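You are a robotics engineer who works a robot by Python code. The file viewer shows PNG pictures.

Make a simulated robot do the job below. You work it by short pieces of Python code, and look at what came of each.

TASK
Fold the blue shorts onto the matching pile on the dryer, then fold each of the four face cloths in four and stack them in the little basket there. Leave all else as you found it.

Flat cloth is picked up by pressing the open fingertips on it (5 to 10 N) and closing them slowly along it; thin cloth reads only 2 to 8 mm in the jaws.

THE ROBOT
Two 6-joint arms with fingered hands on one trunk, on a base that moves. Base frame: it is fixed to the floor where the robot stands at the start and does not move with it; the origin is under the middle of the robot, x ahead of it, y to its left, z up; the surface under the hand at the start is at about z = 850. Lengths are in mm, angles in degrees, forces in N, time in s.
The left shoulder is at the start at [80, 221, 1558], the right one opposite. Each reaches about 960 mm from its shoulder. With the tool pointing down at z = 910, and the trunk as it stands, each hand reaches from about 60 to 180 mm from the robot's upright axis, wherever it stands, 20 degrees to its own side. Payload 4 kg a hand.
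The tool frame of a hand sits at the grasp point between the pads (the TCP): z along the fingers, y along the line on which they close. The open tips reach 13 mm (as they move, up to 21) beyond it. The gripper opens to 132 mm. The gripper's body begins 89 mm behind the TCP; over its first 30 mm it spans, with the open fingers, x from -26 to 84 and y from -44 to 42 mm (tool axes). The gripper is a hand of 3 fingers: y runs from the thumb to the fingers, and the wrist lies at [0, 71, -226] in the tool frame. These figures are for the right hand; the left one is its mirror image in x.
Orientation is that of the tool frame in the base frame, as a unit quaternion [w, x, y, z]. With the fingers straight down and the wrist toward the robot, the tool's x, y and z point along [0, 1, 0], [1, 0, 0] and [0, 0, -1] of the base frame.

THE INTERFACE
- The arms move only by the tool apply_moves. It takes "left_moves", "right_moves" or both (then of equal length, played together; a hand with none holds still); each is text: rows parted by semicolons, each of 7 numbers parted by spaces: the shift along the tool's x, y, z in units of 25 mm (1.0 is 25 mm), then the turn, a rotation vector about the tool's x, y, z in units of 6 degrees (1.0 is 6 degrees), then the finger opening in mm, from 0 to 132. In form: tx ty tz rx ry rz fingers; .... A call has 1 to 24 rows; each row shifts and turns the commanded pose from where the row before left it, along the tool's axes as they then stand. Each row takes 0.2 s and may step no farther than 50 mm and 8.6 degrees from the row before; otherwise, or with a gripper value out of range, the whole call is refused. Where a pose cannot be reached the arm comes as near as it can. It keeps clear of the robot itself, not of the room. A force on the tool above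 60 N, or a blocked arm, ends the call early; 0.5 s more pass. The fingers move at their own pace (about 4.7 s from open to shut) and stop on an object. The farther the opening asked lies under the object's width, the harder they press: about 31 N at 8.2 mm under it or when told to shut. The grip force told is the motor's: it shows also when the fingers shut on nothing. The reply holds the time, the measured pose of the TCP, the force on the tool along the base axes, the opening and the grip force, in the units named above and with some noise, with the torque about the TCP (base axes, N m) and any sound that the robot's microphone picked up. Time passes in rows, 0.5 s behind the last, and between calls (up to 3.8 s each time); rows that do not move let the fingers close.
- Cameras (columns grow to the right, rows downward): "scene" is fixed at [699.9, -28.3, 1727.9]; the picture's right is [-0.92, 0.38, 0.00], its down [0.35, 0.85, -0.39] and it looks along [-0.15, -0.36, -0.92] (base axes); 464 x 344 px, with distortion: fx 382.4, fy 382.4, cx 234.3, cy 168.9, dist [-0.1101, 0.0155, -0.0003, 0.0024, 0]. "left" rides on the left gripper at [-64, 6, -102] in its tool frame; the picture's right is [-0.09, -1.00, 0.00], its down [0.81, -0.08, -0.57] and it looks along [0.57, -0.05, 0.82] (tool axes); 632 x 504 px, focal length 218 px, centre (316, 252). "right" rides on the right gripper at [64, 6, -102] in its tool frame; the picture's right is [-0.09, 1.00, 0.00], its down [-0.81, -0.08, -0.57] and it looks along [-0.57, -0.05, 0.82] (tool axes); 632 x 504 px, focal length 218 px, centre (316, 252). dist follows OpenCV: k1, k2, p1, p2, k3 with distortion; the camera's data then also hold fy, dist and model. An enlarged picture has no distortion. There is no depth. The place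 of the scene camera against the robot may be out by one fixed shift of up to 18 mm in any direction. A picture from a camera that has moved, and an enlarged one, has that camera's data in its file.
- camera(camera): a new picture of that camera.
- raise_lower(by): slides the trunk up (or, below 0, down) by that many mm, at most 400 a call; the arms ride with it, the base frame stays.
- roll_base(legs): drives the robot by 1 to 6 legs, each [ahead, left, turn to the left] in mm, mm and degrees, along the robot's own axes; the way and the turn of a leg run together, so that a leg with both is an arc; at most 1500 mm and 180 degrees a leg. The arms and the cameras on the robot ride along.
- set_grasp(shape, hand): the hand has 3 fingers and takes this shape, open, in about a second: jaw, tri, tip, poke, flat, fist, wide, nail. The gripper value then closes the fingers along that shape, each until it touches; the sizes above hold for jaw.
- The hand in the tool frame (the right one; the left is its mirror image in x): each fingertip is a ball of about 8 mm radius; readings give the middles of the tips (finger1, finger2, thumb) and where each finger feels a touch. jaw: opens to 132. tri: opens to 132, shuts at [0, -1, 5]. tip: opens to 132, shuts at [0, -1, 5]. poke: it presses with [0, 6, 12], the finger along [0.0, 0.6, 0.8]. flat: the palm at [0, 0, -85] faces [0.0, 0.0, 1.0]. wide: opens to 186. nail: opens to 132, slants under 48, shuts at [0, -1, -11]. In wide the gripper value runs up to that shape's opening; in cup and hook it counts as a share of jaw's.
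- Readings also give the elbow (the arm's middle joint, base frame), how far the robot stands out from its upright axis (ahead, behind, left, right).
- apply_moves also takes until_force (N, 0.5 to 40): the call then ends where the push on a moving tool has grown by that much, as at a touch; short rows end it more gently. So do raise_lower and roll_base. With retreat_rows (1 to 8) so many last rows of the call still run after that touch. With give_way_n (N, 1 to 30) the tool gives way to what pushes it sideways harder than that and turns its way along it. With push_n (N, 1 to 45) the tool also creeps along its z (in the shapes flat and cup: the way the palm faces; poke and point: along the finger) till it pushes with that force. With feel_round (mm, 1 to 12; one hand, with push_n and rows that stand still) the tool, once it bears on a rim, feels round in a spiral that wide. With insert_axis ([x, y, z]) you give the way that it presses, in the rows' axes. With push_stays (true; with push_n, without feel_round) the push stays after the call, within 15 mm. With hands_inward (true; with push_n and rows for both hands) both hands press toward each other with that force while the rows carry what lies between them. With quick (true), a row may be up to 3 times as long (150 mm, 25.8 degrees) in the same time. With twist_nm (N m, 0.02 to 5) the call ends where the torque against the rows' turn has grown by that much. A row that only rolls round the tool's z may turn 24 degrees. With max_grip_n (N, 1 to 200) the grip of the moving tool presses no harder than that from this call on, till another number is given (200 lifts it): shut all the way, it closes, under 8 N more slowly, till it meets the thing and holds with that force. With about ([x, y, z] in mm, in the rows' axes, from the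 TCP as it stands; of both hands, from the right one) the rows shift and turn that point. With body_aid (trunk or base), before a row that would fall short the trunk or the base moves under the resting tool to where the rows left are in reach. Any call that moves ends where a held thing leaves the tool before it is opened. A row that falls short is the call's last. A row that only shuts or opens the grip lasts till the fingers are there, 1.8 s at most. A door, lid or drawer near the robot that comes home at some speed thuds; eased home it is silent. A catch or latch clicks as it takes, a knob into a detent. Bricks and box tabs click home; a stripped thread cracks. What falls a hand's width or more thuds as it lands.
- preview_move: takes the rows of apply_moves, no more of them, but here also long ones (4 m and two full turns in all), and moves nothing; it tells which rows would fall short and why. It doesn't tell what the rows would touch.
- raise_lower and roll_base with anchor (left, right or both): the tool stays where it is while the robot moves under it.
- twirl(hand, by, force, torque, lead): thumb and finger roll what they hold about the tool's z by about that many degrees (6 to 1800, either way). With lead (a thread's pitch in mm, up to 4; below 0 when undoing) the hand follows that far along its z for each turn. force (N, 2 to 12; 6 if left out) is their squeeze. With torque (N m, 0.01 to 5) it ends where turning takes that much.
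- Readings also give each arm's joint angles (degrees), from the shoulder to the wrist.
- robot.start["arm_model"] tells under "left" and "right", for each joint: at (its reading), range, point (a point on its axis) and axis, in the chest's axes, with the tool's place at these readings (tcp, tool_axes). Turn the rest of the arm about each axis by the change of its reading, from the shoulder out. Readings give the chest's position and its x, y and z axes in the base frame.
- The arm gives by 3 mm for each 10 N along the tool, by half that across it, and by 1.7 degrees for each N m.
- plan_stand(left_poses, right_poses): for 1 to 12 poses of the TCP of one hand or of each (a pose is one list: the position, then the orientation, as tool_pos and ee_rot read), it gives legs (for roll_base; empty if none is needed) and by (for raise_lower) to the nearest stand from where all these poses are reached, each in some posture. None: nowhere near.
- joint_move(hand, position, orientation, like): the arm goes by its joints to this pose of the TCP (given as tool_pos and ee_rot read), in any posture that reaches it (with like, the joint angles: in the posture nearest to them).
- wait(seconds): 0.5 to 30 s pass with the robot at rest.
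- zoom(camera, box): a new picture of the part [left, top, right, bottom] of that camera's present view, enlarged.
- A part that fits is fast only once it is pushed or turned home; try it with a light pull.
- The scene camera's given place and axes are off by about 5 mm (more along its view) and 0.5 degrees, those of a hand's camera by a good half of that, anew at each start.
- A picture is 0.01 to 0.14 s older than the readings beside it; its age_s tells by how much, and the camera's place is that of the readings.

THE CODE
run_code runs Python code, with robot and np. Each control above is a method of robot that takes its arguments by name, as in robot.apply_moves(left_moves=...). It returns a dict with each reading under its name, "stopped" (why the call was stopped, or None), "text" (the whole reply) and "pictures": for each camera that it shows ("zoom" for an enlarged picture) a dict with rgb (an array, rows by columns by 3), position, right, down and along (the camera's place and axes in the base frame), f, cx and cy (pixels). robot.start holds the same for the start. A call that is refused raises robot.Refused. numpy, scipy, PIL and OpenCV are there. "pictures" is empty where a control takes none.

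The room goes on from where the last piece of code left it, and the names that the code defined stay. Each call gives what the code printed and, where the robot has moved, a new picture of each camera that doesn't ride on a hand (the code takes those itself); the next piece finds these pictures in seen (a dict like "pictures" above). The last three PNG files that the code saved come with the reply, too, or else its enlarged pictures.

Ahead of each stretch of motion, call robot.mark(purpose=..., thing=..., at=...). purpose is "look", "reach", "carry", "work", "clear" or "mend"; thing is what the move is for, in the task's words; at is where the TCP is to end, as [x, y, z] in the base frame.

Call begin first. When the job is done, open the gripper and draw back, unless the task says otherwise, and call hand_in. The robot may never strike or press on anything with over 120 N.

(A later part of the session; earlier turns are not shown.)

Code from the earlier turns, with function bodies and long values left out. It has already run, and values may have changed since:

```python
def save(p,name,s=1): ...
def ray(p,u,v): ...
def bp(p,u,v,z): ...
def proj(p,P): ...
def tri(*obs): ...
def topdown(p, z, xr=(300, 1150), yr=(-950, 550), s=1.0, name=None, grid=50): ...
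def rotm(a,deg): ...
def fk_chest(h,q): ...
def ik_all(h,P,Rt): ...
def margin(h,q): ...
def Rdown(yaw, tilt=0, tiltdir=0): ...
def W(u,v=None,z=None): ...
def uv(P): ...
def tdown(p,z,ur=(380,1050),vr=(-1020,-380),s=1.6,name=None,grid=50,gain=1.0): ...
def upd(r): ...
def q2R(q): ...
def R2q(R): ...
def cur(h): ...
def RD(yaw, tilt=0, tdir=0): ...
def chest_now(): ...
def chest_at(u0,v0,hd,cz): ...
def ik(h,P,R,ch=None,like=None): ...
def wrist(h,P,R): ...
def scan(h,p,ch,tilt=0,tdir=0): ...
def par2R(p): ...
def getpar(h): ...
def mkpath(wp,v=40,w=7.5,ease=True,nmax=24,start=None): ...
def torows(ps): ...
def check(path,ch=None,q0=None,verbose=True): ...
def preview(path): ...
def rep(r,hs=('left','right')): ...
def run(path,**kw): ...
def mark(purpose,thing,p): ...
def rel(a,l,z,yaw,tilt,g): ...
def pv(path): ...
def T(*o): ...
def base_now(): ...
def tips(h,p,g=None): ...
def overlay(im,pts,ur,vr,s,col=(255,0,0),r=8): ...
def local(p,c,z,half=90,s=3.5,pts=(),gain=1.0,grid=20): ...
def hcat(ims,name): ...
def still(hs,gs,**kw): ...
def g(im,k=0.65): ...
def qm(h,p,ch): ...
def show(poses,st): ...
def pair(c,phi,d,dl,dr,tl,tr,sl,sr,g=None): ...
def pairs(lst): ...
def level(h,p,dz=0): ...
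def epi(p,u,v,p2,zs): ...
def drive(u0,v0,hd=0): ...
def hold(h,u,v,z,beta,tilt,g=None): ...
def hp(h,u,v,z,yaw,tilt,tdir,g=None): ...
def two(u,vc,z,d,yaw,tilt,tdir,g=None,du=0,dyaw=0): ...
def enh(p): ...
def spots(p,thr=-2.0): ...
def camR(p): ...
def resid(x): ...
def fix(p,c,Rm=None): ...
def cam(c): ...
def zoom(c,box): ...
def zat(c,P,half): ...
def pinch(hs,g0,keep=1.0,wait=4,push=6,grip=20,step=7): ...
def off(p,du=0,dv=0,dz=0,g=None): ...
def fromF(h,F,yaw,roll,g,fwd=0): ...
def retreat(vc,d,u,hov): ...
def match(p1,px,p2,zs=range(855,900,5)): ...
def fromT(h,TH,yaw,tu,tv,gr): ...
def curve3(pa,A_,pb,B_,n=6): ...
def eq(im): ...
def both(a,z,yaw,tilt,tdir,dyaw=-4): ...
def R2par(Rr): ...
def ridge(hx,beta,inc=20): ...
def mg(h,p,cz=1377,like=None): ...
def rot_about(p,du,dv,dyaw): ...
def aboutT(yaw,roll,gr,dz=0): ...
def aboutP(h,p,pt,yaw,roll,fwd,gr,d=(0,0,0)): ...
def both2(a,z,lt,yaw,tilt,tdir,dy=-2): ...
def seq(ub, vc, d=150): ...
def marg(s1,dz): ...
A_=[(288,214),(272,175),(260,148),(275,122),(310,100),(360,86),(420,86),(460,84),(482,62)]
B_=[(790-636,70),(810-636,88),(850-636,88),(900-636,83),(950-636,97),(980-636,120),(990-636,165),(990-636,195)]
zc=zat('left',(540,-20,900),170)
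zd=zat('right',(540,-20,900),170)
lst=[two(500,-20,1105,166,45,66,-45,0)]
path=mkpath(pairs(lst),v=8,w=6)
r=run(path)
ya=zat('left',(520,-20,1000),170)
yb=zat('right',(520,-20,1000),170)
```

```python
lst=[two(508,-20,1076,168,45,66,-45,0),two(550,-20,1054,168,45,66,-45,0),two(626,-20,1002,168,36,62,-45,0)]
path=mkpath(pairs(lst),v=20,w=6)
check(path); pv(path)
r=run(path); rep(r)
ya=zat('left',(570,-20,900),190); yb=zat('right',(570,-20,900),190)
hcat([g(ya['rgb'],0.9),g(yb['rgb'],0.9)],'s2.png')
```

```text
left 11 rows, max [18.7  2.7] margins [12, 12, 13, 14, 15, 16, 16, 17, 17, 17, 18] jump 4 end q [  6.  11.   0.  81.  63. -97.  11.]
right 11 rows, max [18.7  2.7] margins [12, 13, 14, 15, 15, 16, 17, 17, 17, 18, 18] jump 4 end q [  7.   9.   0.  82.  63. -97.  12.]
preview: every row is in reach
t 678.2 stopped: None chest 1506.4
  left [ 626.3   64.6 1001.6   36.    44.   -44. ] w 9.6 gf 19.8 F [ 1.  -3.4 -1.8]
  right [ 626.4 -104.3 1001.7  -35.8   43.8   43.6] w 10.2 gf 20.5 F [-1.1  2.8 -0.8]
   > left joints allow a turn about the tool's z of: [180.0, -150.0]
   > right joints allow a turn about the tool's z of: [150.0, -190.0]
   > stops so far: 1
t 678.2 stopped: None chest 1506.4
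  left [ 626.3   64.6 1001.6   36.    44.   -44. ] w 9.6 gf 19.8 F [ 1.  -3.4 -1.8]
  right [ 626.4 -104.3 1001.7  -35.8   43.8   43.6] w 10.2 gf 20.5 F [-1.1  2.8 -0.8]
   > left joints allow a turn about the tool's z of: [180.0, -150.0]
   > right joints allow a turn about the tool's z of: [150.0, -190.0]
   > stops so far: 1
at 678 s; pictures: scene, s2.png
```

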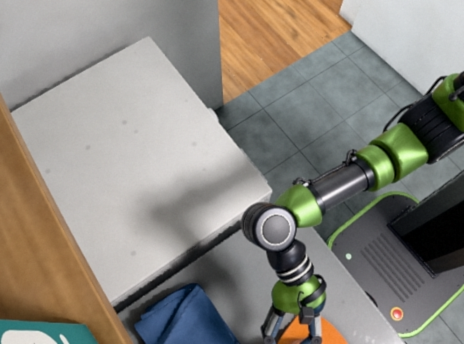

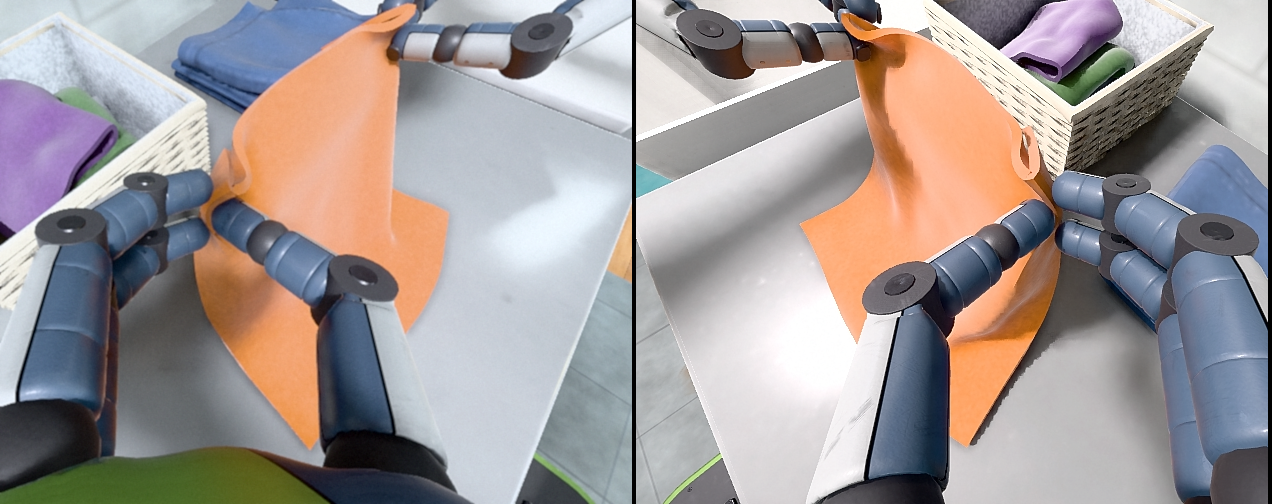

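```python
print('BL',T((ya,310,448),(yb,800-636,223)),'BR',T((ya,448,211),(yb,968-636,446)))
lst=[two(664,-20,960,165,22,58,-45,0)]
path=mkpath(pairs(lst),v=16,w=5)
check(path); pv(path)
r=run(path); rep(r)
ya=zat('left',(580,-20,880),190); yb=zat('right',(580,-20,880),190)
hcat([g(ya['rgb'],0.9),g(yb['rgb'],0.9)],'s2.png')
za=cam('left'); zb=cam('right')
hcat([g(za['rgb'],0.8),g(zb['rgb'],0.8)],'s1.png')
```

```text
BL (array([509.7,  98.7, 854.2]), [0.6, 0.6]) BR (array([ 520.9, -148.4,  854.1]), [0.3, 0.3])
left 6 rows, max [13.4  3.5] margins [18, 18, 19, 20, 20, 21] jump 3 end q [  3.  19.   0.  67.  51. -94.  -2.]
right 6 rows, max [13.4  3.4] margins [18, 18, 19, 20, 20, 21] jump 3 end q [  5.  17.   0.  70.  51. -94.  -1.]
preview: every row is in reach
t 680.0 stopped: None chest 1506.4
  left [663.3  62.9 960.4  22.2  41.3 -40.9] w 9.6 gf 19.9 F [-0.7 -2.7 -1.9]
  right [ 663.9 -101.9  961.1  -22.2   41.    41.1] w 10.0 gf 19.8 F [-0.8  2.  -0.7]
   > left joints allow a turn about the tool's z of: [170.0, -160.0]
   > right joints allow a turn about the tool's z of: [160.0, -170.0]
   > stops so far: 1
t 680.0 stopped: None chest 1506.4
  left [663.3  62.9 960.4  22.2  41.3 -40.9] w 9.6 gf 19.9 F [-0.7 -2.7 -1.9]
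  right [ 663.9 -101.9  961.1  -22.2   41.    41.1] w 10.0 gf 19.8 F [-0.8  2.  -0.7]
   > left joints allow a turn about the tool's z of: [170.0, -160.0]
   > right joints allow a turn about the tool's z of: [160.0, -170.0]
   > stops so far: 1
at 680 s; pictures: scene, s2.png, s1.png
```

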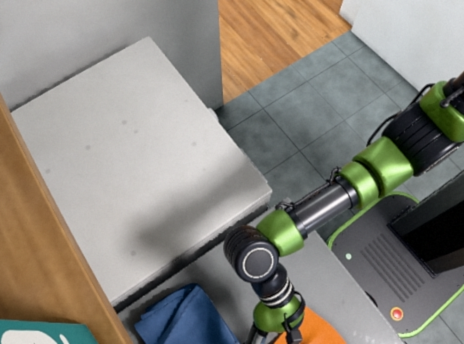

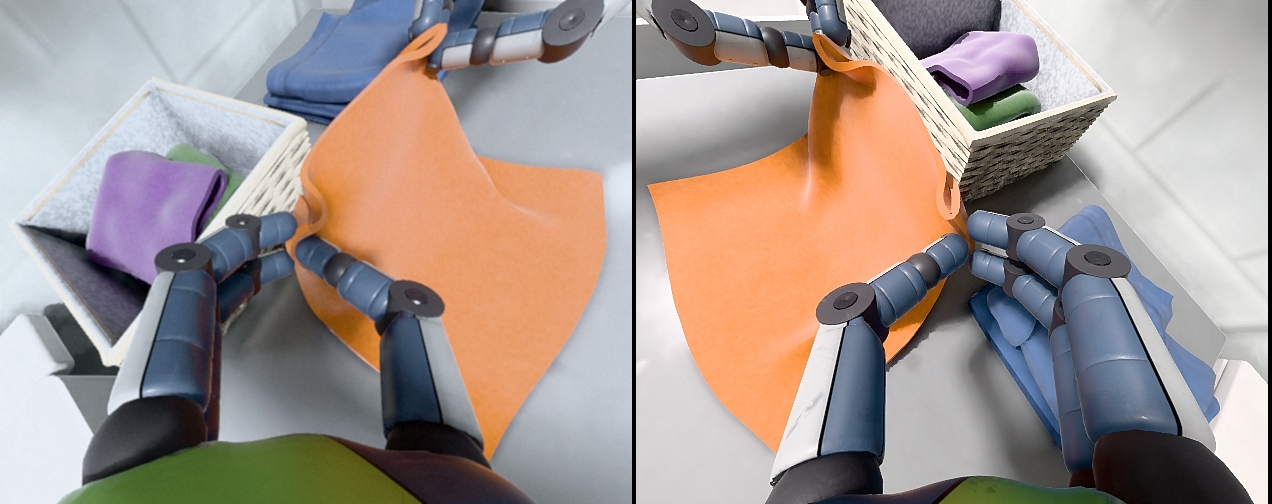

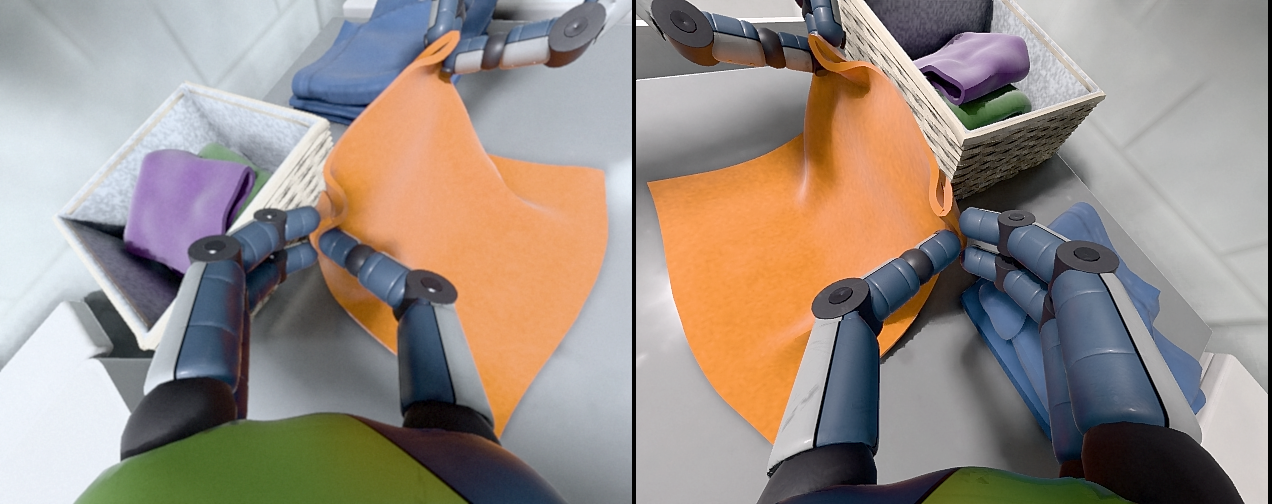

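```python
print('BR',np.round(uv(bp(ya,604,174,854)),1),'BL',np.round(uv(bp(yb,648-636,185,854)),1))
print('bottom',[np.round(uv(bp(ya,x,y,854))[:2]).tolist() for x,y in [(604,174),(607,215),(600,262),(578,315),(540,380),(505,430),(490,462)]])
print('bottom',[np.round(uv(bp(yb,x-636,y,854))[:2]).tolist() for x,y in [(648,185),(660,250),(673,310),(695,370),(730,415),(775,455)]])
print('right side',[np.round(uv(bp(ya,x,y,854))[:2]).tolist() for x,y in [(560,168),(520,162),(480,156)]])
print('left side',[np.round(uv(bp(yb,x-636,y,854))[:2]).tolist() for x,y in [(700,175),(750,162),(790,145)]])
```

```text
BR [ 519.4 -147.7  854. ] BL [513.  98. 854.]
bottom [[519.0, -148.0], [508.0, -110.0], [501.0, -68.0], [500.0, -21.0], [505.0, 34.0], [511.0, 76.0], [511.0, 99.0]]
bottom [[513.0, 98.0], [505.0, 36.0], [499.0, -13.0], [498.0, -60.0], [505.0, -99.0], [517.0, -137.0]]
right side [[547.0, -143.0], [576.0, -139.0], [607.0, -134.0]]
left side [[546.0, 95.0], [584.0, 96.0], [622.0, 105.0]]
at 680 s; pictures: none, as the robot has not moved
```

```python
Lf=np.array([534.,57.]); Rf=np.array([540.,-106.]); eu=np.array([0.999,0.037])
lst=[both(88,962,-22,52,-52,2),both(54,951,-52,52,-57,2),both(25,931,-66,52,-58,2),both(9,908,-72,51,-58,2)]
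path=mkpath(pairs(lst),v=16,w=7)
check(path); pv(path)
mark('work','orange face cloth, fold in half',(535,57,888))
r=run(path); rep(r)
ya=zat('left',(570,-20,870),170); yb=zat('right',(570,-20,870),170)
hcat([g(ya['rgb'],0.9),g(yb['rgb'],0.9)],'s2.png')
za=cam('left'); zb=cam('right')
hcat([g(za['rgb'],0.8),g(zb['rgb'],0.8)],'s1.png')
```

```text
left 17 rows, max [15.1  6.6] margins [20, 19, 18, 17, 16, 15, 15, 15, 16, 18, 20, 23, 26, 30, 34, 36, 37] jump 6 end q [ -8.  -2.   0.  94.   3. -77. -60.]
right 17 rows, max [15.1  6.6] margins [20, 18, 17, 15, 14, 13, 13, 14, 15, 17, 19, 22, 26, 30, 33, 36, 37] jump 6 end q [ -4.  -2.   0.  94.   5. -78. -65.]
preview: every row is in reach
t 684.0 stopped: None chest 1506.4
  left [543.4  57.7 908.  -70.1  28.4 -42.1] w 9.0 gf 20.2 F [ 0.6 -1.6 -1.4]
  right [ 548.9 -106.5  907.1   73.7   25.7   44.1] w 4.2 gf 20.3 F [-0.3 -0.  -0.3]
   > left joints allow a turn about the tool's z of: [80.0, -250.0]
   > right joints allow a turn about the tool's z of: [260.0, -70.0]
   > stops so far: 1
t 684.0 stopped: None chest 1506.4
  left [543.4  57.7 908.  -70.1  28.4 -42.1] w 9.0 gf 20.2 F [ 0.6 -1.6 -1.4]
  right [ 548.9 -106.5  907.1   73.7   25.7   44.1] w 4.2 gf 20.3 F [-0.3 -0.  -0.3]
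   > left joints allow a turn about the tool's z of: [80.0, -250.0]
   > right joints allow a turn about the tool's z of: [260.0, -70.0]
   > stops so far: 1
at 684 s; pictures: scene, s2.png, s1.png
```

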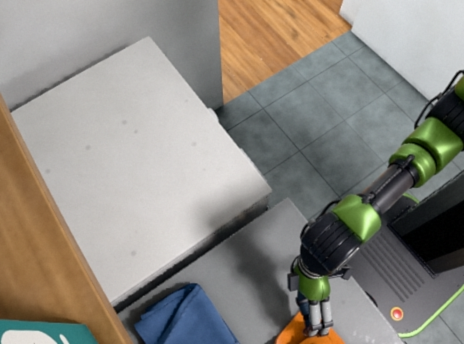

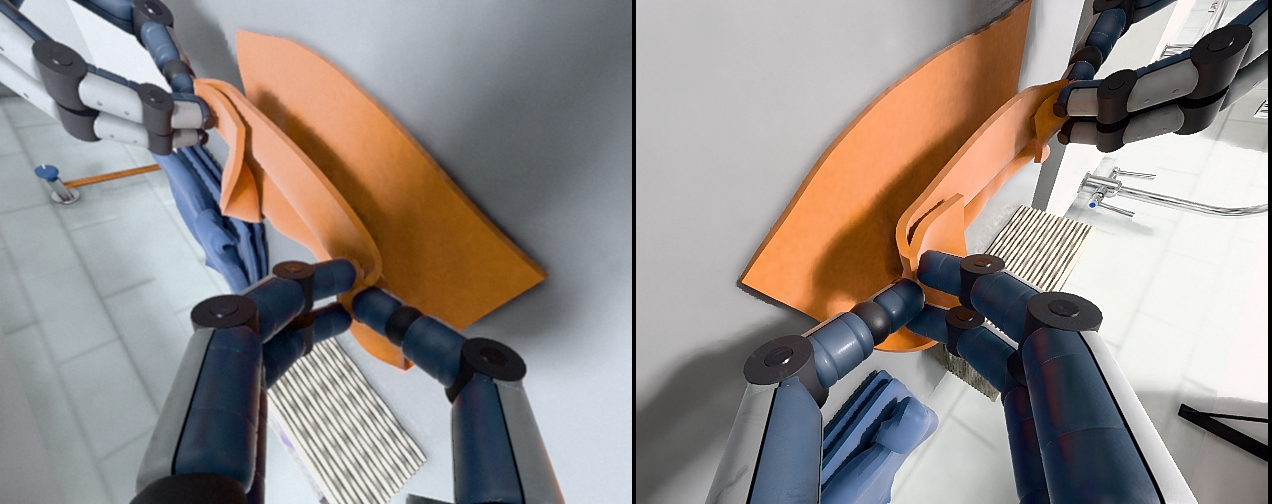

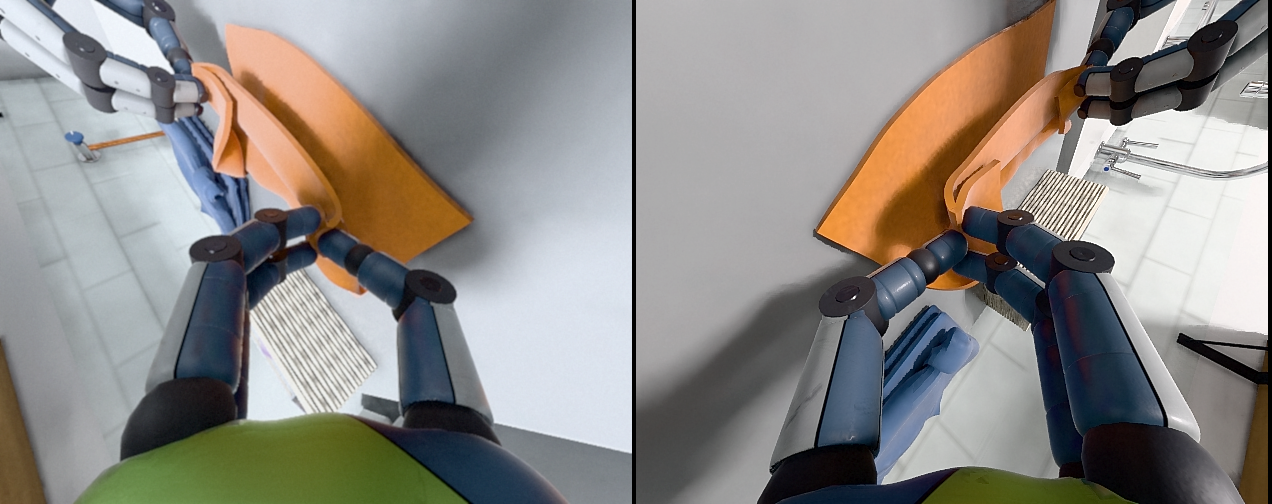

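```python
print('BL',T((ya,547,276),(yb,1032-636,0)),np.round(uv(bp(ya,547,276,854)),1),'BR',T((ya,238,32),(yb,740-636,284)))
print('bottom',[np.round(uv(bp(ya,x,y,854))[:2]).tolist() for x,y in [(290,42),(340,72),(400,125),(470,200)]])
for z in (895,905,915):
  print(z,'top L',[np.round(uv(bp(ya,x,y,z))[:2]).tolist() for x,y in [(200,82),(230,88),(280,135),(330,185),(370,235),(380,265)]])
  print(z,'top R',[np.round(uv(bp(yb,x-636,y,z))[:2]).tolist() for x,y in [(900,240),(905,215),(940,170),(990,120),(1030,88),(1062,80)]])
print('R flap tip',T((ya,222,212),(yb,960-636,195)))
print('L flap',T((ya,345,300),(yb,1036-636,160)))
```

```text
BL (array([509.1, 100.9, 853.6]), [1.2, 1.2]) [507.5 100.8 854. ] BR (array([ 529. , -149.9,  851.4]), [0.1, 0.1])
bottom [[508.0, -82.0], [502.0, -37.0], [502.0, 9.0], [506.0, 57.0]]
895 top L [[541.0, -118.0], [524.0, -75.0], [520.0, -26.0], [518.0, 14.0], [521.0, 43.0], [529.0, 54.0]]
895 top R [[531.0, -96.0], [523.0, -90.0], [519.0, -65.0], [518.0, -24.0], [522.0, 17.0], [538.0, 68.0]]
905 top L [[527.0, -90.0], [513.0, -53.0], [509.0, -10.0], [508.0, 25.0], [510.0, 50.0], [517.0, 59.0]]
905 top R [[519.0, -104.0], [512.0, -99.0], [508.0, -78.0], [508.0, -44.0], [511.0, -9.0], [525.0, 34.0]]
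915 top L [[514.0, -61.0], [501.0, -30.0], [498.0, 6.0], [497.0, 35.0], [499.0, 57.0], [505.0, 64.0]]
915 top R [[507.0, -112.0], [501.0, -108.0], [498.0, -91.0], [498.0, -64.0], [501.0, -35.0], [511.0, -0.0]]
R flap tip (array([555.8, -40.5, 908.4]), [20.0, 20.0])
L flap (array([574.3,  44. , 896.6]), [2.1, 2.1])
at 684 s; pictures: none, as the robot has not moved
```

```python
Rf=np.array([542.,-106.])
lst=[both(2,888,-75,50,-58,2)]
path=mkpath(pairs(lst),v=8,w=5)
check(path); pv(path)
r=run(path); rep(r)
mark('clear','orange face cloth',(495,110,908))
r=still(('left','right'),[26]*4); rep(r)
ya=zat('left',(560,-20,870),150); yb=zat('right',(560,-20,870),150)
hcat([g(ya['rgb'],0.9),g(yb['rgb'],0.9)],'s2.png')
```

```text
left 5 rows, max [6.7 0.9] margins [37, 38, 40, 41, 41] jump 1 end q [ -8.  -3.   0.  92.   1. -73. -61.]
right 5 rows, max [6.2 1.1] margins [37, 38, 40, 41, 41] jump 1 end q [ -5.  -2.   0.  91.   3. -73. -67.]
preview: every row is in reach
t 685.5 stopped: None chest 1506.4
  left [536.1  57.2 888.3 -73.   28.1 -41.3] w 9.0 gf 19.9 F [ 0.4 -1.  -1.5]
  right [ 543.9 -105.7  888.6   77.3   25.    43.6] w 3.2 gf 20.4 F [-0.4  0.1 -0.5]
   > left joints allow a turn about the tool's z of: [70.0, -260.0]
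   > right joints allow a turn about the tool's z of: [260.0, -70.0]
   > stops so far: 1
t 685.5 stopped: None chest 1506.4
  left [536.1  57.2 888.3 -73.   28.1 -41.3] w 9.0 gf 19.9 F [ 0.4 -1.  -1.5]
  right [ 543.9 -105.7  888.6   77.3   25.    43.6] w 3.2 gf 20.4 F [-0.4  0.1 -0.5]
   > left joints allow a turn about the tool's z of: [70.0, -260.0]
   > right joints allow a turn about the tool's z of: [260.0, -70.0]
   > stops so far: 1
t 687.0 stopped: None chest 1506.4
  left [536.2  57.3 888.4 -73.   28.1 -41.3] w 26.4 gf 0.0 F [ 0.5 -0.5 -1.6]
  right [ 543.9 -105.8  888.6   77.3   25.    43.6] w 27.4 gf 0.1 F [-0.2 -0.1 -0.1]
   > left_mean force: [0.53, -0.5, -1.73]
   > right_mean force: [-0.33, -0.33, -0.17]
   > left joints allow a turn about the tool's z of: [70.0, -260.0]
   > right joints allow a turn about the tool's z of: [260.0, -70.0]
   > stops so far: 1
t 687.0 stopped: None chest 1506.4
  left [536.2  57.3 888.4 -73.   28.1 -41.3] w 26.4 gf 0.0 F [ 0.5 -0.5 -1.6]
  right [ 543.9 -105.8  888.6   77.3   25.    43.6] w 27.4 gf 0.1 F [-0.2 -0.1 -0.1]
   > left_mean force: [0.53, -0.5, -1.73]
   > right_mean force: [-0.33, -0.33, -0.17]
   > left joints allow a turn about the tool's z of: [70.0, -260.0]
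   > right joints allow a turn about the tool's z of: [260.0, -70.0]
   > stops so far: 1
at 687 s; pictures: scene, s2.png
```

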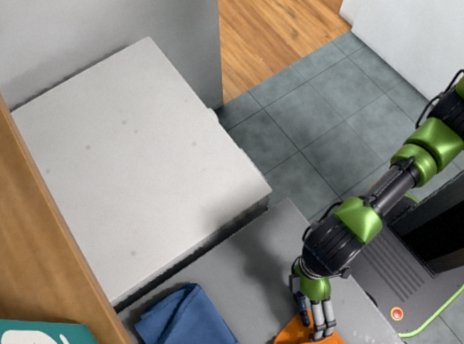

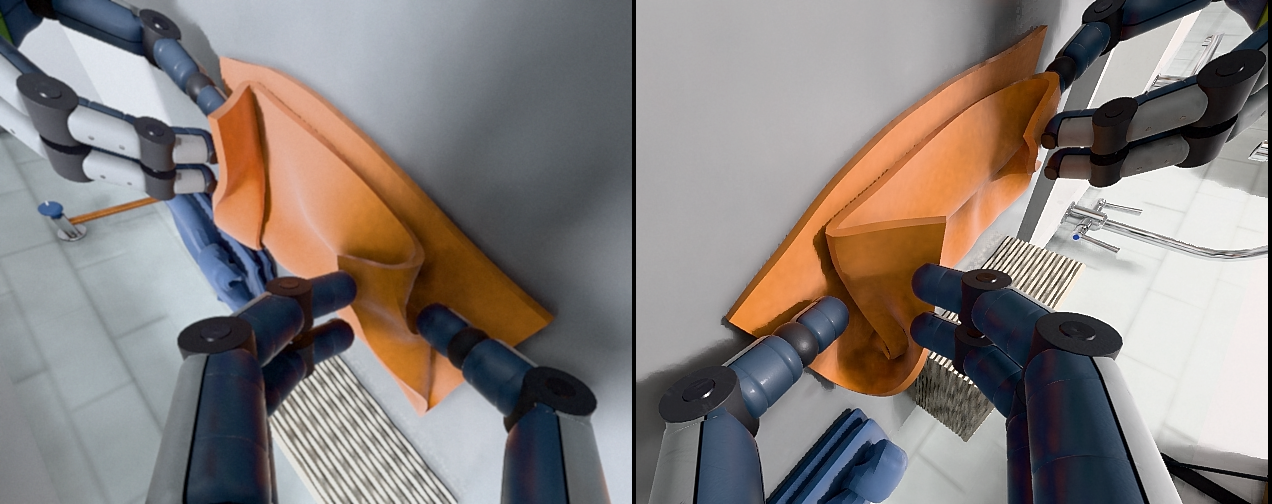

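```python
L0=getpar('left'); R0=getpar('right')
lst=[(tuple(off(L0,-17,28,0,26)),tuple(off(R0,-17,-28,0,26))),(tuple(off(L0,-39,55,20,30)),tuple(off(R0,-39,-55,20,30))),(tuple(off(L0,-45,68,62,40)),tuple(off(R0,-45,-68,62,34)))]
path=mkpath(pairs(lst),v=15,w=5)
check(path); pv(path)
r=run(path); rep(r)
ya=zat('left',(570,-20,860),170); yb=zat('right',(570,-20,860),170)
hcat([g(ya['rgb'],0.9),g(yb['rgb'],0.9)],'s2.png')
```

```text
left 10 rows, max [14.5  0. ] margins [41, 41, 41, 41, 39, 38, 35, 33, 31, 31] jump 3 end q [  3. -11.   0. 110.   4. -84. -72.]
right 10 rows, max [14.5  0. ] margins [41, 41, 41, 40, 39, 37, 35, 33, 31, 30] jump 3 end q [  7. -10.   0. 109.   6. -84. -78.]
preview: every row is in reach
t 689.5 stopped: None chest 1506.4
  left [490.7 125.4 950.3 -73.   28.1 -41.3] w 38.8 gf 0.1 F [ 0.3 -0.2 -1.2]
  right [ 498.8 -173.7  950.7   77.3   25.    43.6] w 34.0 gf 0.1 F [-0.3 -0.2 -0.8]
   > left joints allow a turn about the tool's z of: [80.0, -70.0]
   > right joints allow a turn about the tool's z of: [60.0, -70.0]
   > stops so far: 1
t 689.5 stopped: None chest 1506.4
  left [490.7 125.4 950.3 -73.   28.1 -41.3] w 38.8 gf 0.1 F [ 0.3 -0.2 -1.2]
  right [ 498.8 -173.7  950.7   77.3   25.    43.6] w 34.0 gf 0.1 F [-0.3 -0.2 -0.8]
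   > left joints allow a turn about the tool's z of: [80.0, -70.0]
   > right joints allow a turn about the tool's z of: [60.0, -70.0]
   > stops so far: 1
at 690 s; pictures: scene, s2.png
```

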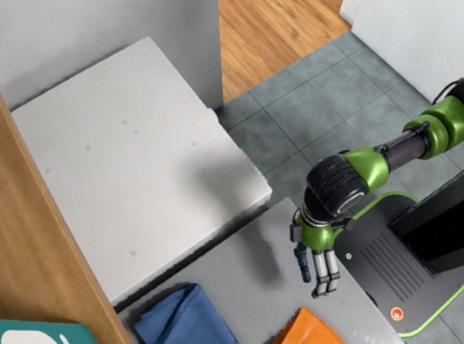

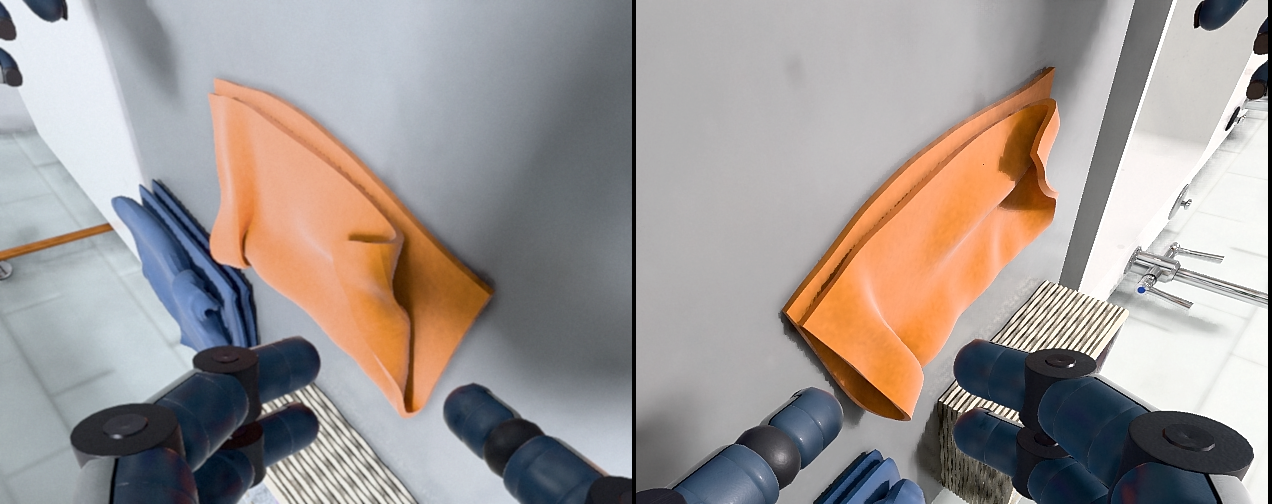

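```python
ya=zat('left',(560,60,875),80); yb=zat('right',(560,60,875),80)
hcat([g(ya['rgb'],0.9),g(yb['rgb'],0.9)],'s2.png')
```

```text
at 690 s; pictures: s2.png
```

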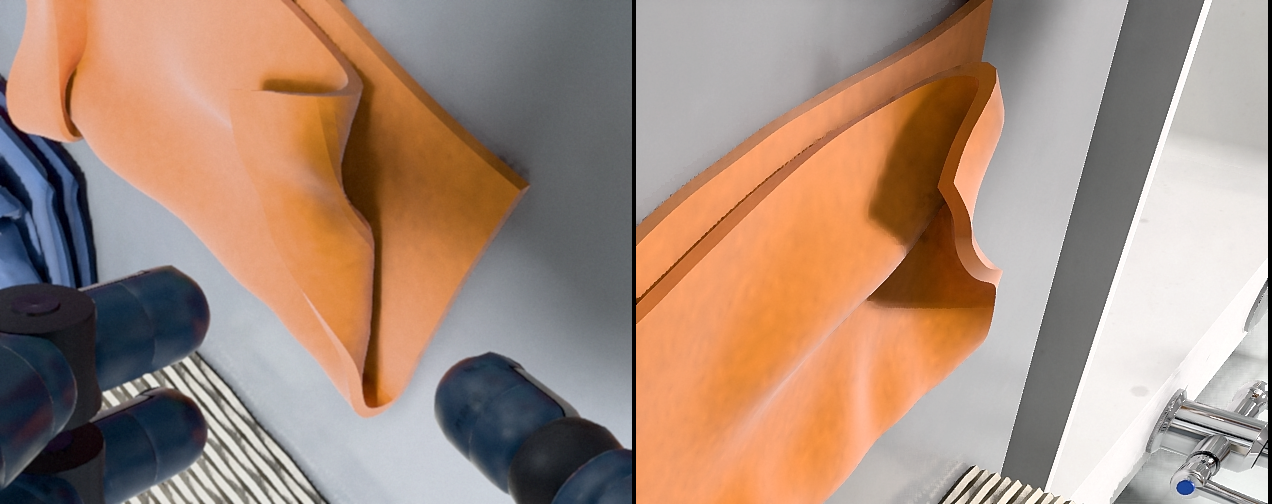

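```python
print('tip',T((ya,232,92),(yb,942-636,188)))
print('hinge near',T((ya,358,85),(yb,992-636,68)))
print('BL',np.round(uv(bp(ya,528,186,854)),1),'fold end',T((ya,372,413),(yb,990-636,335)))
C=curve3(ya,[(232,92),(235,170),(265,235),(310,300),(345,360),(360,410)],yb,[(942-636,188),(955-636,225),(965-636,262),(995-636,280),(992-636,335)],8)
print('hinge',[np.round(uv(bp(ya,x,y,866))[:2]).tolist() for x,y in [(358,90),(343,180),(373,235),(370,330),(365,400)]])
print(np.round(getpar('left'),1), np.round([uv(t) for t in tips('left',getpar('left'))],1))
yc=zat('left',(570,-20,860),150); yd=zat('right',(570,-20,860),150)
hcat([g(yc['rgb'],0.9),g(yd['rgb'],0.9)],'s2.png')
```

```text
tip (array([523.6,  22.6, 885.1]), [0.0, 0.0])
hinge near (array([506.5,  55.5, 875.4]), [4.3, 4.3])
BL [506.7 102.1 854. ] fold end (array([606.5, 100.8, 874. ]), [2.4, 2.4])
(array([523.6,  22.6, 885.1]), [0.0, 0.0])
(array([535.2,  28.7, 887.7]), [0.0, 0.0])
(array([546.8,  36.5, 888.3]), [0.0, 0.0])
(array([555.7,  48.1, 887.7]), [0.1, 0.1])
(array([563.8,  60.9, 885. ]), [0.0, 0.0])
(array([572.3,  74.2, 882.6]), [0.1, 0.1])
(array([583.8,  87.1, 879.5]), [0.0, 0.0])
(array([601.6,  98.5, 877. ]), [0.1, 0.1])
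hinge [[510.0, 51.0], [538.0, 55.0], [546.0, 71.0], [580.0, 83.0], [612.0, 93.0]]
[490.7 125.4 950.3 -73.   28.1 -41.3  40. ] [[506.5 107.9 970.3]
 [484.9  98.8 964.8]
 [489.6 141.8 927.3]]
at 690 s; pictures: s2.png
```

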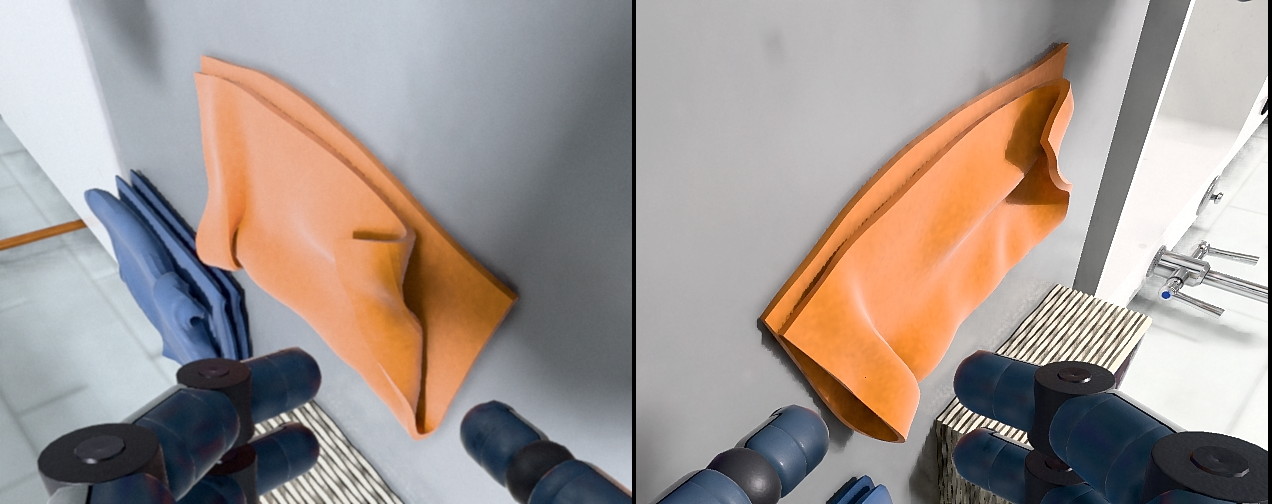

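```python
def TH(x,y,z,yaw=100,tu=12,tv=20,gr=60): return tuple(fromT('left',(x,y,z),yaw,tu,tv,gr))
L0=getpar('left')
wp={'left':[(505,110,975,-20,25,-20,50),(530,70,965,55,18,4,60),TH(545,5,905),TH(542,10,874)]}
path=mkpath(wp,v=25,w=8.2)
print(len(path['left']))
check(path); 
try: pv(path)
except Exception as e: print(e)
print(np.round(path['left'],0)); print(np.round([uv(t) for t in tips('left',path['left'][-1])],1))
```

```text
25
left 24 rows, max [21.8  8.4] margins [28, 22, 15, 9, 3, 0, -4, -6, -7, -7, -6, -4, -2, 1, 5, 9, 14, 19, 24, 29, 35, 41, 44, 45] jump 10 end q [-24.   5.   0.  88.  12. -70. 116.]
preview: left hand would fall short: row 7, 8, 9, 10 (row 7: joint 5 at its end (1 is at the shoulder); short by 4.0 mm and 9.0 degrees; another posture of the arm reaches the last pose; with body_aid the robot looks for a place from which the rows are in reach)
[[491. 125. 950. -73.  28. -41.  40.]
 [491. 125. 952. -70.  28. -40.  41.]
 [493. 124. 957. -64.  28. -37.  42.]
 [495. 121. 962. -56.  27. -34.  44.]
 [497. 119. 967. -47.  27. -30.  45.]
 [500. 117. 971. -39.  26. -27.  47.]
 [502. 114. 974. -31.  26. -24.  48.]
 [504. 111. 975. -22.  25. -21.  50.]
 [507. 108. 975. -14.  25. -18.  51.]
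 [510. 104. 975.  -5.  24. -15.  52.]
 [513. 100. 974.   3.  23. -12.  54.]
 [516.  96. 973.  11.  22. -10.  55.]
 [519.  91. 972.  20.  22.  -7.  57.]
 [522.  86. 971.  28.  21.  -5.  58.]
 [525.  81. 969.  36.  20.  -2.  59.]
 [528.  76. 967.  45.  19.   1.  60.]
 [530.  71. 965.  53.  18.   3.  60.]
 [531.  66. 963.  61.  17.   6.  60.]
 [532.  60. 959.  70.  16.   9.  60.]
 [534.  55. 954.  78.  15.  12.  60.]
 [535.  49. 948.  86.  14.  15.  60.]
 [536.  43. 938.  95.  13.  18.  60.]
 [536.  39. 917. 100.  12.  20.  60.]
 [534.  42. 898. 100.  12.  20.  60.]
 [533.  44. 889. 100.  12.  20.  60.]]
[[515.1  79.6 892.7]
 [538.1  82.7 898.9]
 [542.   10.  874. ]]
at 690 s; pictures: scene
```

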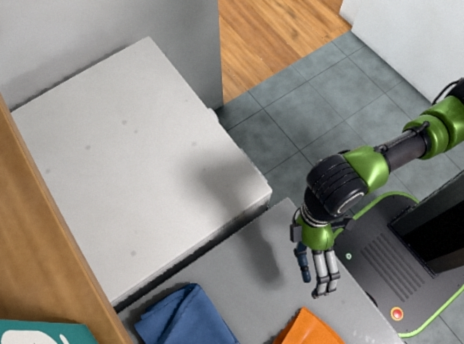

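```python
def TH(x,y,z,yaw=100,tu=10,tv=25,gr=60): return tuple(fromT('left',(x,y,z),yaw,tu,tv,gr))
wp={'left':[(505,105,965,-15,42,-20,50),(528,65,955,55,30,8,60),TH(546,3,912)]}
path=mkpath(wp,v=25,w=8.2)
print(len(path['left']))
check(path); pv(path)
print(np.round([uv(t) for t in tips('left',path['left'][-1])],1))
```

```text
24
left 23 rows, max [7.3 7.9] margins [30, 28, 25, 23, 21, 19, 17, 15, 14, 13, 13, 14, 15, 17, 19, 22, 25, 28, 30, 33, 34, 35, 36] jump 9 end q [-27.   9.   0.  90.   7. -79. 121.]
preview: every row is in reach
[[518.8  70.3 937.5]
 [541.9  73.2 943.2]
 [546.    3.  912. ]]
at 690 s; pictures: scene
```

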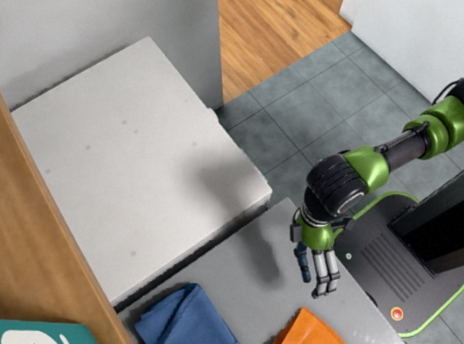

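```python
print([int(min(t[2] for t in tips('left',p))) for p in path['left']])
mark('reach','orange face cloth, turned-in corner',TH(542,10,874))
r=run(path); rep(r,('left',))
ya=zat('left',(550,30,875),85); yb=zat('right',(550,30,875),70)
hcat([g(ya['rgb'],0.9),g(yb['rgb'],0.9)],'s2.png')
```

```text
[927, 928, 930, 932, 934, 936, 937, 938, 938, 939, 939, 939, 939, 938, 938, 937, 936, 935, 932, 928, 924, 918, 914, 912]
t 695.4 stopped: None chest 1506.4
  left [537.3  35.4 930.5 100.   10.1  24.8] w 58.8 gf 0.0 F [ 1.  -0.2 -0.4]
   > left joints allow a turn about the tool's z of: [60.0, -40.0]
   > stops so far: 1
t 695.4 stopped: None chest 1506.4
  left [537.3  35.4 930.5 100.   10.1  24.8] w 58.8 gf 0.0 F [ 1.  -0.2 -0.4]
   > left joints allow a turn about the tool's z of: [60.0, -40.0]
   > stops so far: 1
at 695 s; pictures: scene, s2.png
```

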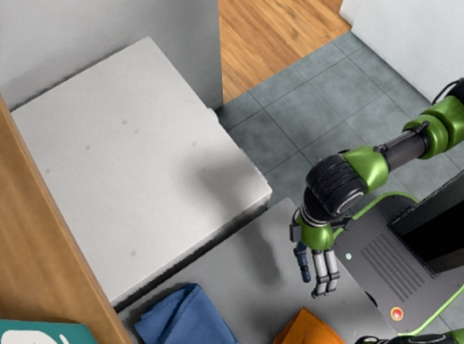

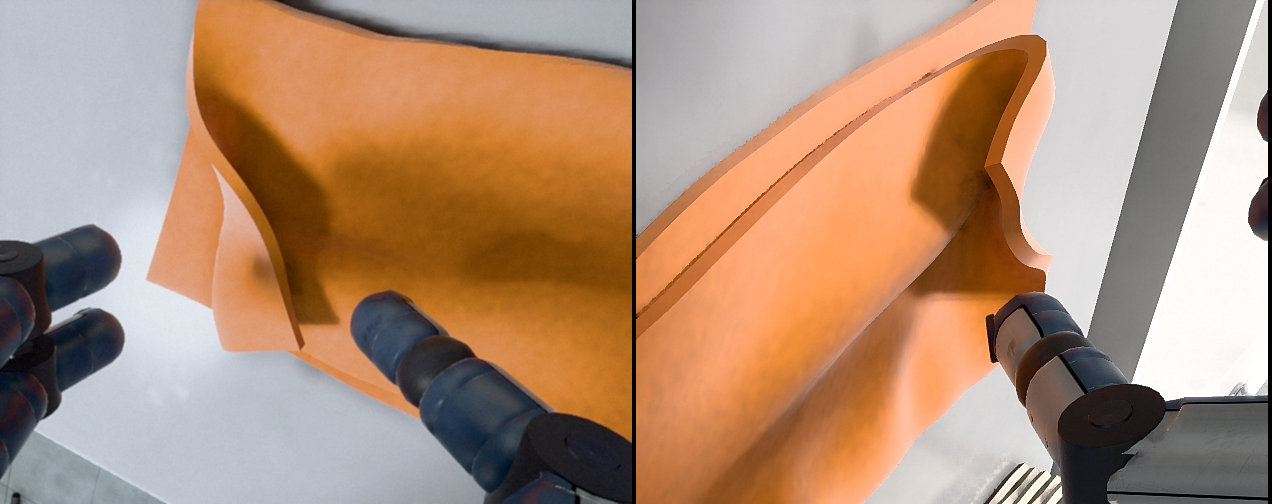

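```python
wp={'left':[TH(540,8,878),TH(535,22,873),TH(529,36,875),TH(525,46,884),TH(520,56,891),TH(513,73,890),TH(507,88,889),TH(510,92,915)]}
path=mkpath(wp,v=9,w=6)
check(path); pv(path)
mark('work','orange face cloth, turn the corner out flat',wp['left'][-1])
r=run(path); rep(r,('left',))
ya=zat('left',(555,40,870),100); yb=zat('right',(555,30,870),100)
hcat([g(ya['rgb'],0.9),g(yb['rgb'],0.9)],'s2.png')
```

```text
left 20 rows, max [8.6 0.1] margins [36, 37, 39, 40, 41, 41, 41, 41, 40, 39, 38, 37, 37, 37, 37, 36, 35, 34, 33, 32] jump 2 end q [-17.  -1.   0. 103.  10. -82. 112.]
preview: every row is in reach
t 699.7 stopped: None chest 1506.4
  left [501.8 125.5 933.2  99.9   9.8  25. ] w 58.8 gf 0.0 F [ 0.7 -0.5 -0.6]
   > left joints allow a turn about the tool's z of: [50.0, -50.0]
   > stops so far: 1
t 699.7 stopped: None chest 1506.4
  left [501.8 125.5 933.2  99.9   9.8  25. ] w 58.8 gf 0.0 F [ 0.7 -0.5 -0.6]
   > left joints allow a turn about the tool's z of: [50.0, -50.0]
   > stops so far: 1
at 700 s; pictures: scene, s2.png
```

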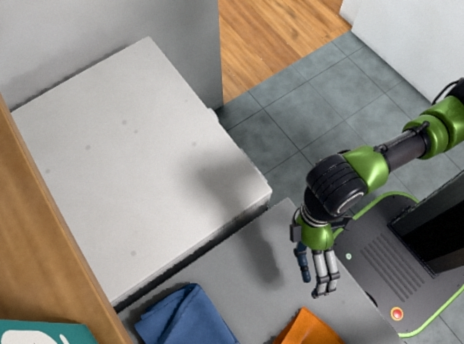

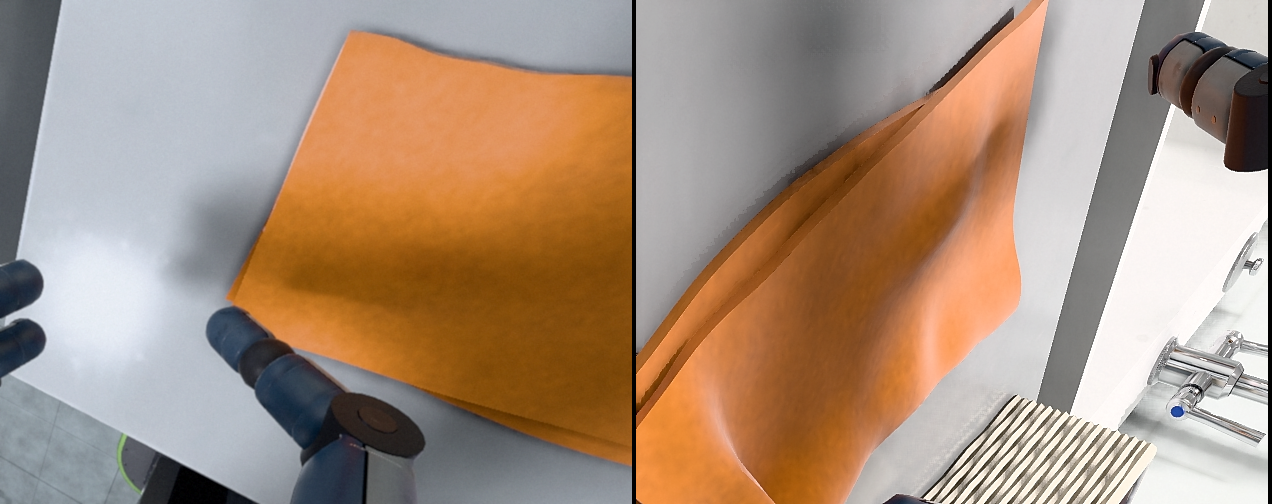

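```python
wp={'left':[(530,60,950,95,18,10,60),(560,-22,940,90,20,0,60)],'right':[(505,-215,980,50,36,38,34),(520,-260,1010,20,40,34,34)]}
path=mkpath(wp,v=26,w=7)
check(path); pv(path)
mark('reach','orange face cloth, middle line',(565,-22,875))
r=run(path); rep(r)
c=cam('left'); rr=cam('right')
im=tdown(c,858,ur=(440,700),vr=(-200,150),s=2.4,name='s1.png',grid=25)
hcat([g(c['rgb'],0.9),g(rr['rgb'],0.9)],'s2.png')
```

```text
left 10 rows, max [20.5  4.7] margins [32, 34, 36, 37, 39, 40, 42, 44, 45, 46] jump 4 end q [-22.   6.   0.  93.  33. -69. 100.]
right 10 rows, max [13.3  6.4] margins [29, 28, 25, 22, 18, 15, 11, 7, 4, 3] jump 5 end q [  22.   -3.    0.  111.   20. -112.  -40.]
preview: every row is in reach
t 703.0 stopped: None chest 1506.4
  left [559.8 -22.8 940.5  90.2  20.1   0.1] w 58.8 gf 0.1 F [ 1.  -0.2 -1.1]
  right [ 520.3 -258.9 1010.2   20.2   39.6   34. ] w 34.0 gf 0.0 F [-0.7 -0.  -0.6]
   > left joints allow a turn about the tool's z of: [80.0, -50.0]
   > right joints allow a turn about the tool's z of: [10.0, -120.0]
   > stops so far: 1
t 703.0 stopped: None chest 1506.4
  left [559.8 -22.8 940.5  90.2  20.1   0.1] w 58.8 gf 0.1 F [ 1.  -0.2 -1.1]
  right [ 520.3 -258.9 1010.2   20.2   39.6   34. ] w 34.0 gf 0.0 F [-0.7 -0.  -0.6]
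   > left joints allow a turn about the tool's z of: [80.0, -50.0]
   > right joints allow a turn about the tool's z of: [10.0, -120.0]
   > stops so far: 1
at 703 s; pictures: scene, s1.png, s2.png
```

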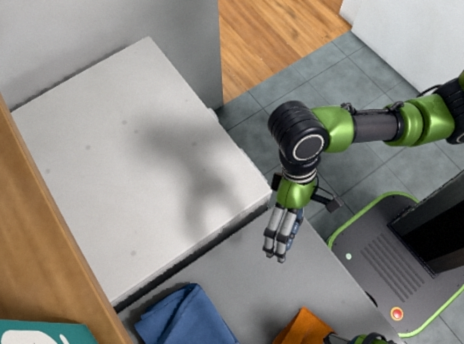

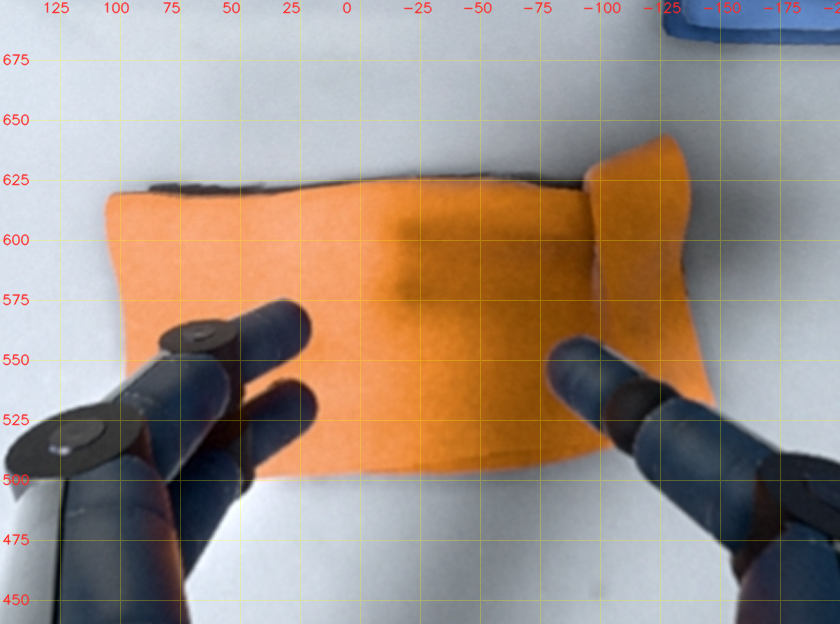

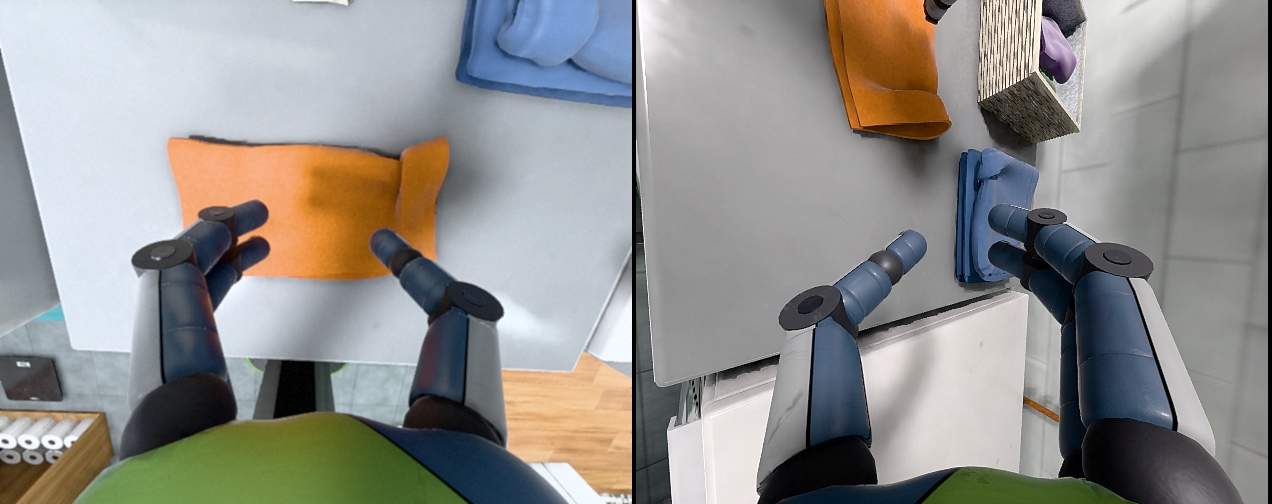

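```python
ya=zat('left',(590,-115,870),65); yb=zat('right',(590,-115,870),65)
hcat([g(ya['rgb'],0.8),g(yb['rgb'],0.8)],'s2.png')
```

```text
at 703 s; pictures: s2.png
```

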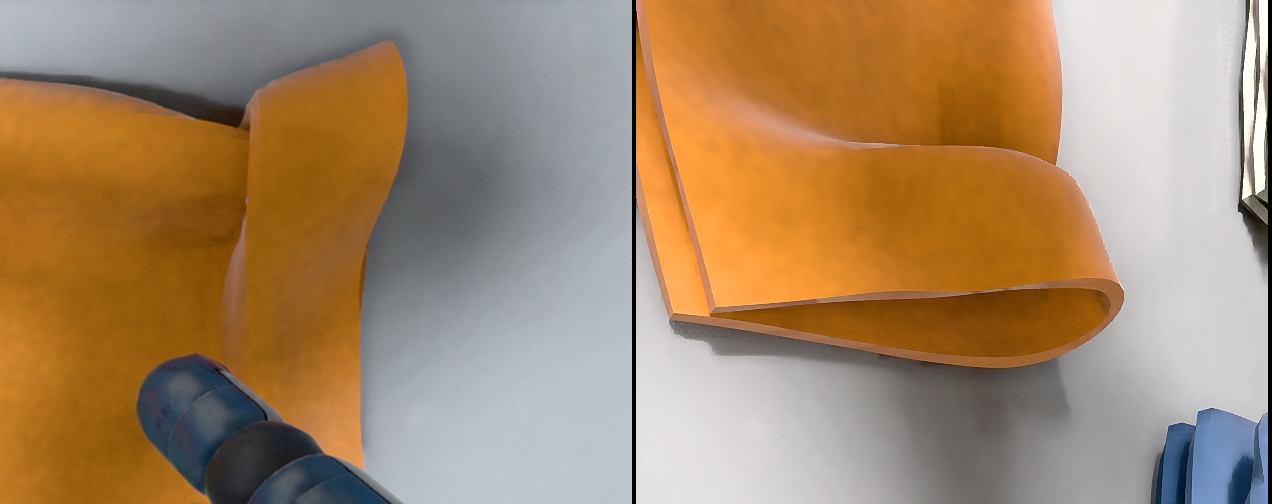

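```python
p=level('left',(560,-23,875,93.5,20,0,60)); print(np.round(p,1), np.round([uv(t) for t in tips('left',p)],1))
path=mkpath({'left':[tuple(off(p,0,0,20)),tuple(p)]},v=15,w=5)
check(path); pv(path)
r=run(path); rep(r,('left',))
mark('work','orange face cloth, pinch the middle line',p)
r=pinch(('left',),60,keep=0,push=7,grip=15)
ya=zat('left',(565,-25,870),140); yb=zat('right',(565,-25,870),140)
hcat([g(ya['rgb'],0.8),g(yb['rgb'],0.8)],'s2.png')
```

```text
[560.  -23.  875.   93.5  19.7   5.1  60. ] [[547.7  14.7 868.7]
 [570.2  15.8 876.9]
 [564.1 -60.5 868.7]]
left 7 rows, max [12.6  1.8] margins [46, 48, 50, 52, 54, 56, 57] jump 2 end q [-25.   7.   0.  81.  28. -58. 101.]
preview: every row is in reach
t 704.9 stopped: None chest 1506.4
  left [560.2 -22.8 874.9  93.4  19.8   4.9] w 58.8 gf 0.1 F [ 0.9 -0.  -0.2]
   > left joints allow a turn about the tool's z of: [300.0, -50.0]
   > stops so far: 1
t 704.9 stopped: None chest 1506.4
  left [560.2 -22.8 874.9  93.4  19.8   4.9] w 58.8 gf 0.1 F [ 0.9 -0.  -0.2]
   > left joints allow a turn about the tool's z of: [300.0, -50.0]
   > stops so far: 1
t 710.1 stopped: None chest 1506.5
  left [564.4 -21.8 869.3  93.2  20.    5.1] w 14.4 gf 15.1 F [0.4 1.7 8.4]
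   > left_mean force: [0.25, 0.66, 6.12]
   > right_mean force: [-0.83, -0.21, -0.46]
   > left joints allow a turn about the tool's z of: [300.0, -50.0]
   > stops so far: 1
[[[-11.9, 11.5, 4.7], [12.0, 13.0, 3.7], [-0.3, -9.9, 0.8]]]
at 710 s; pictures: scene, s2.png
```

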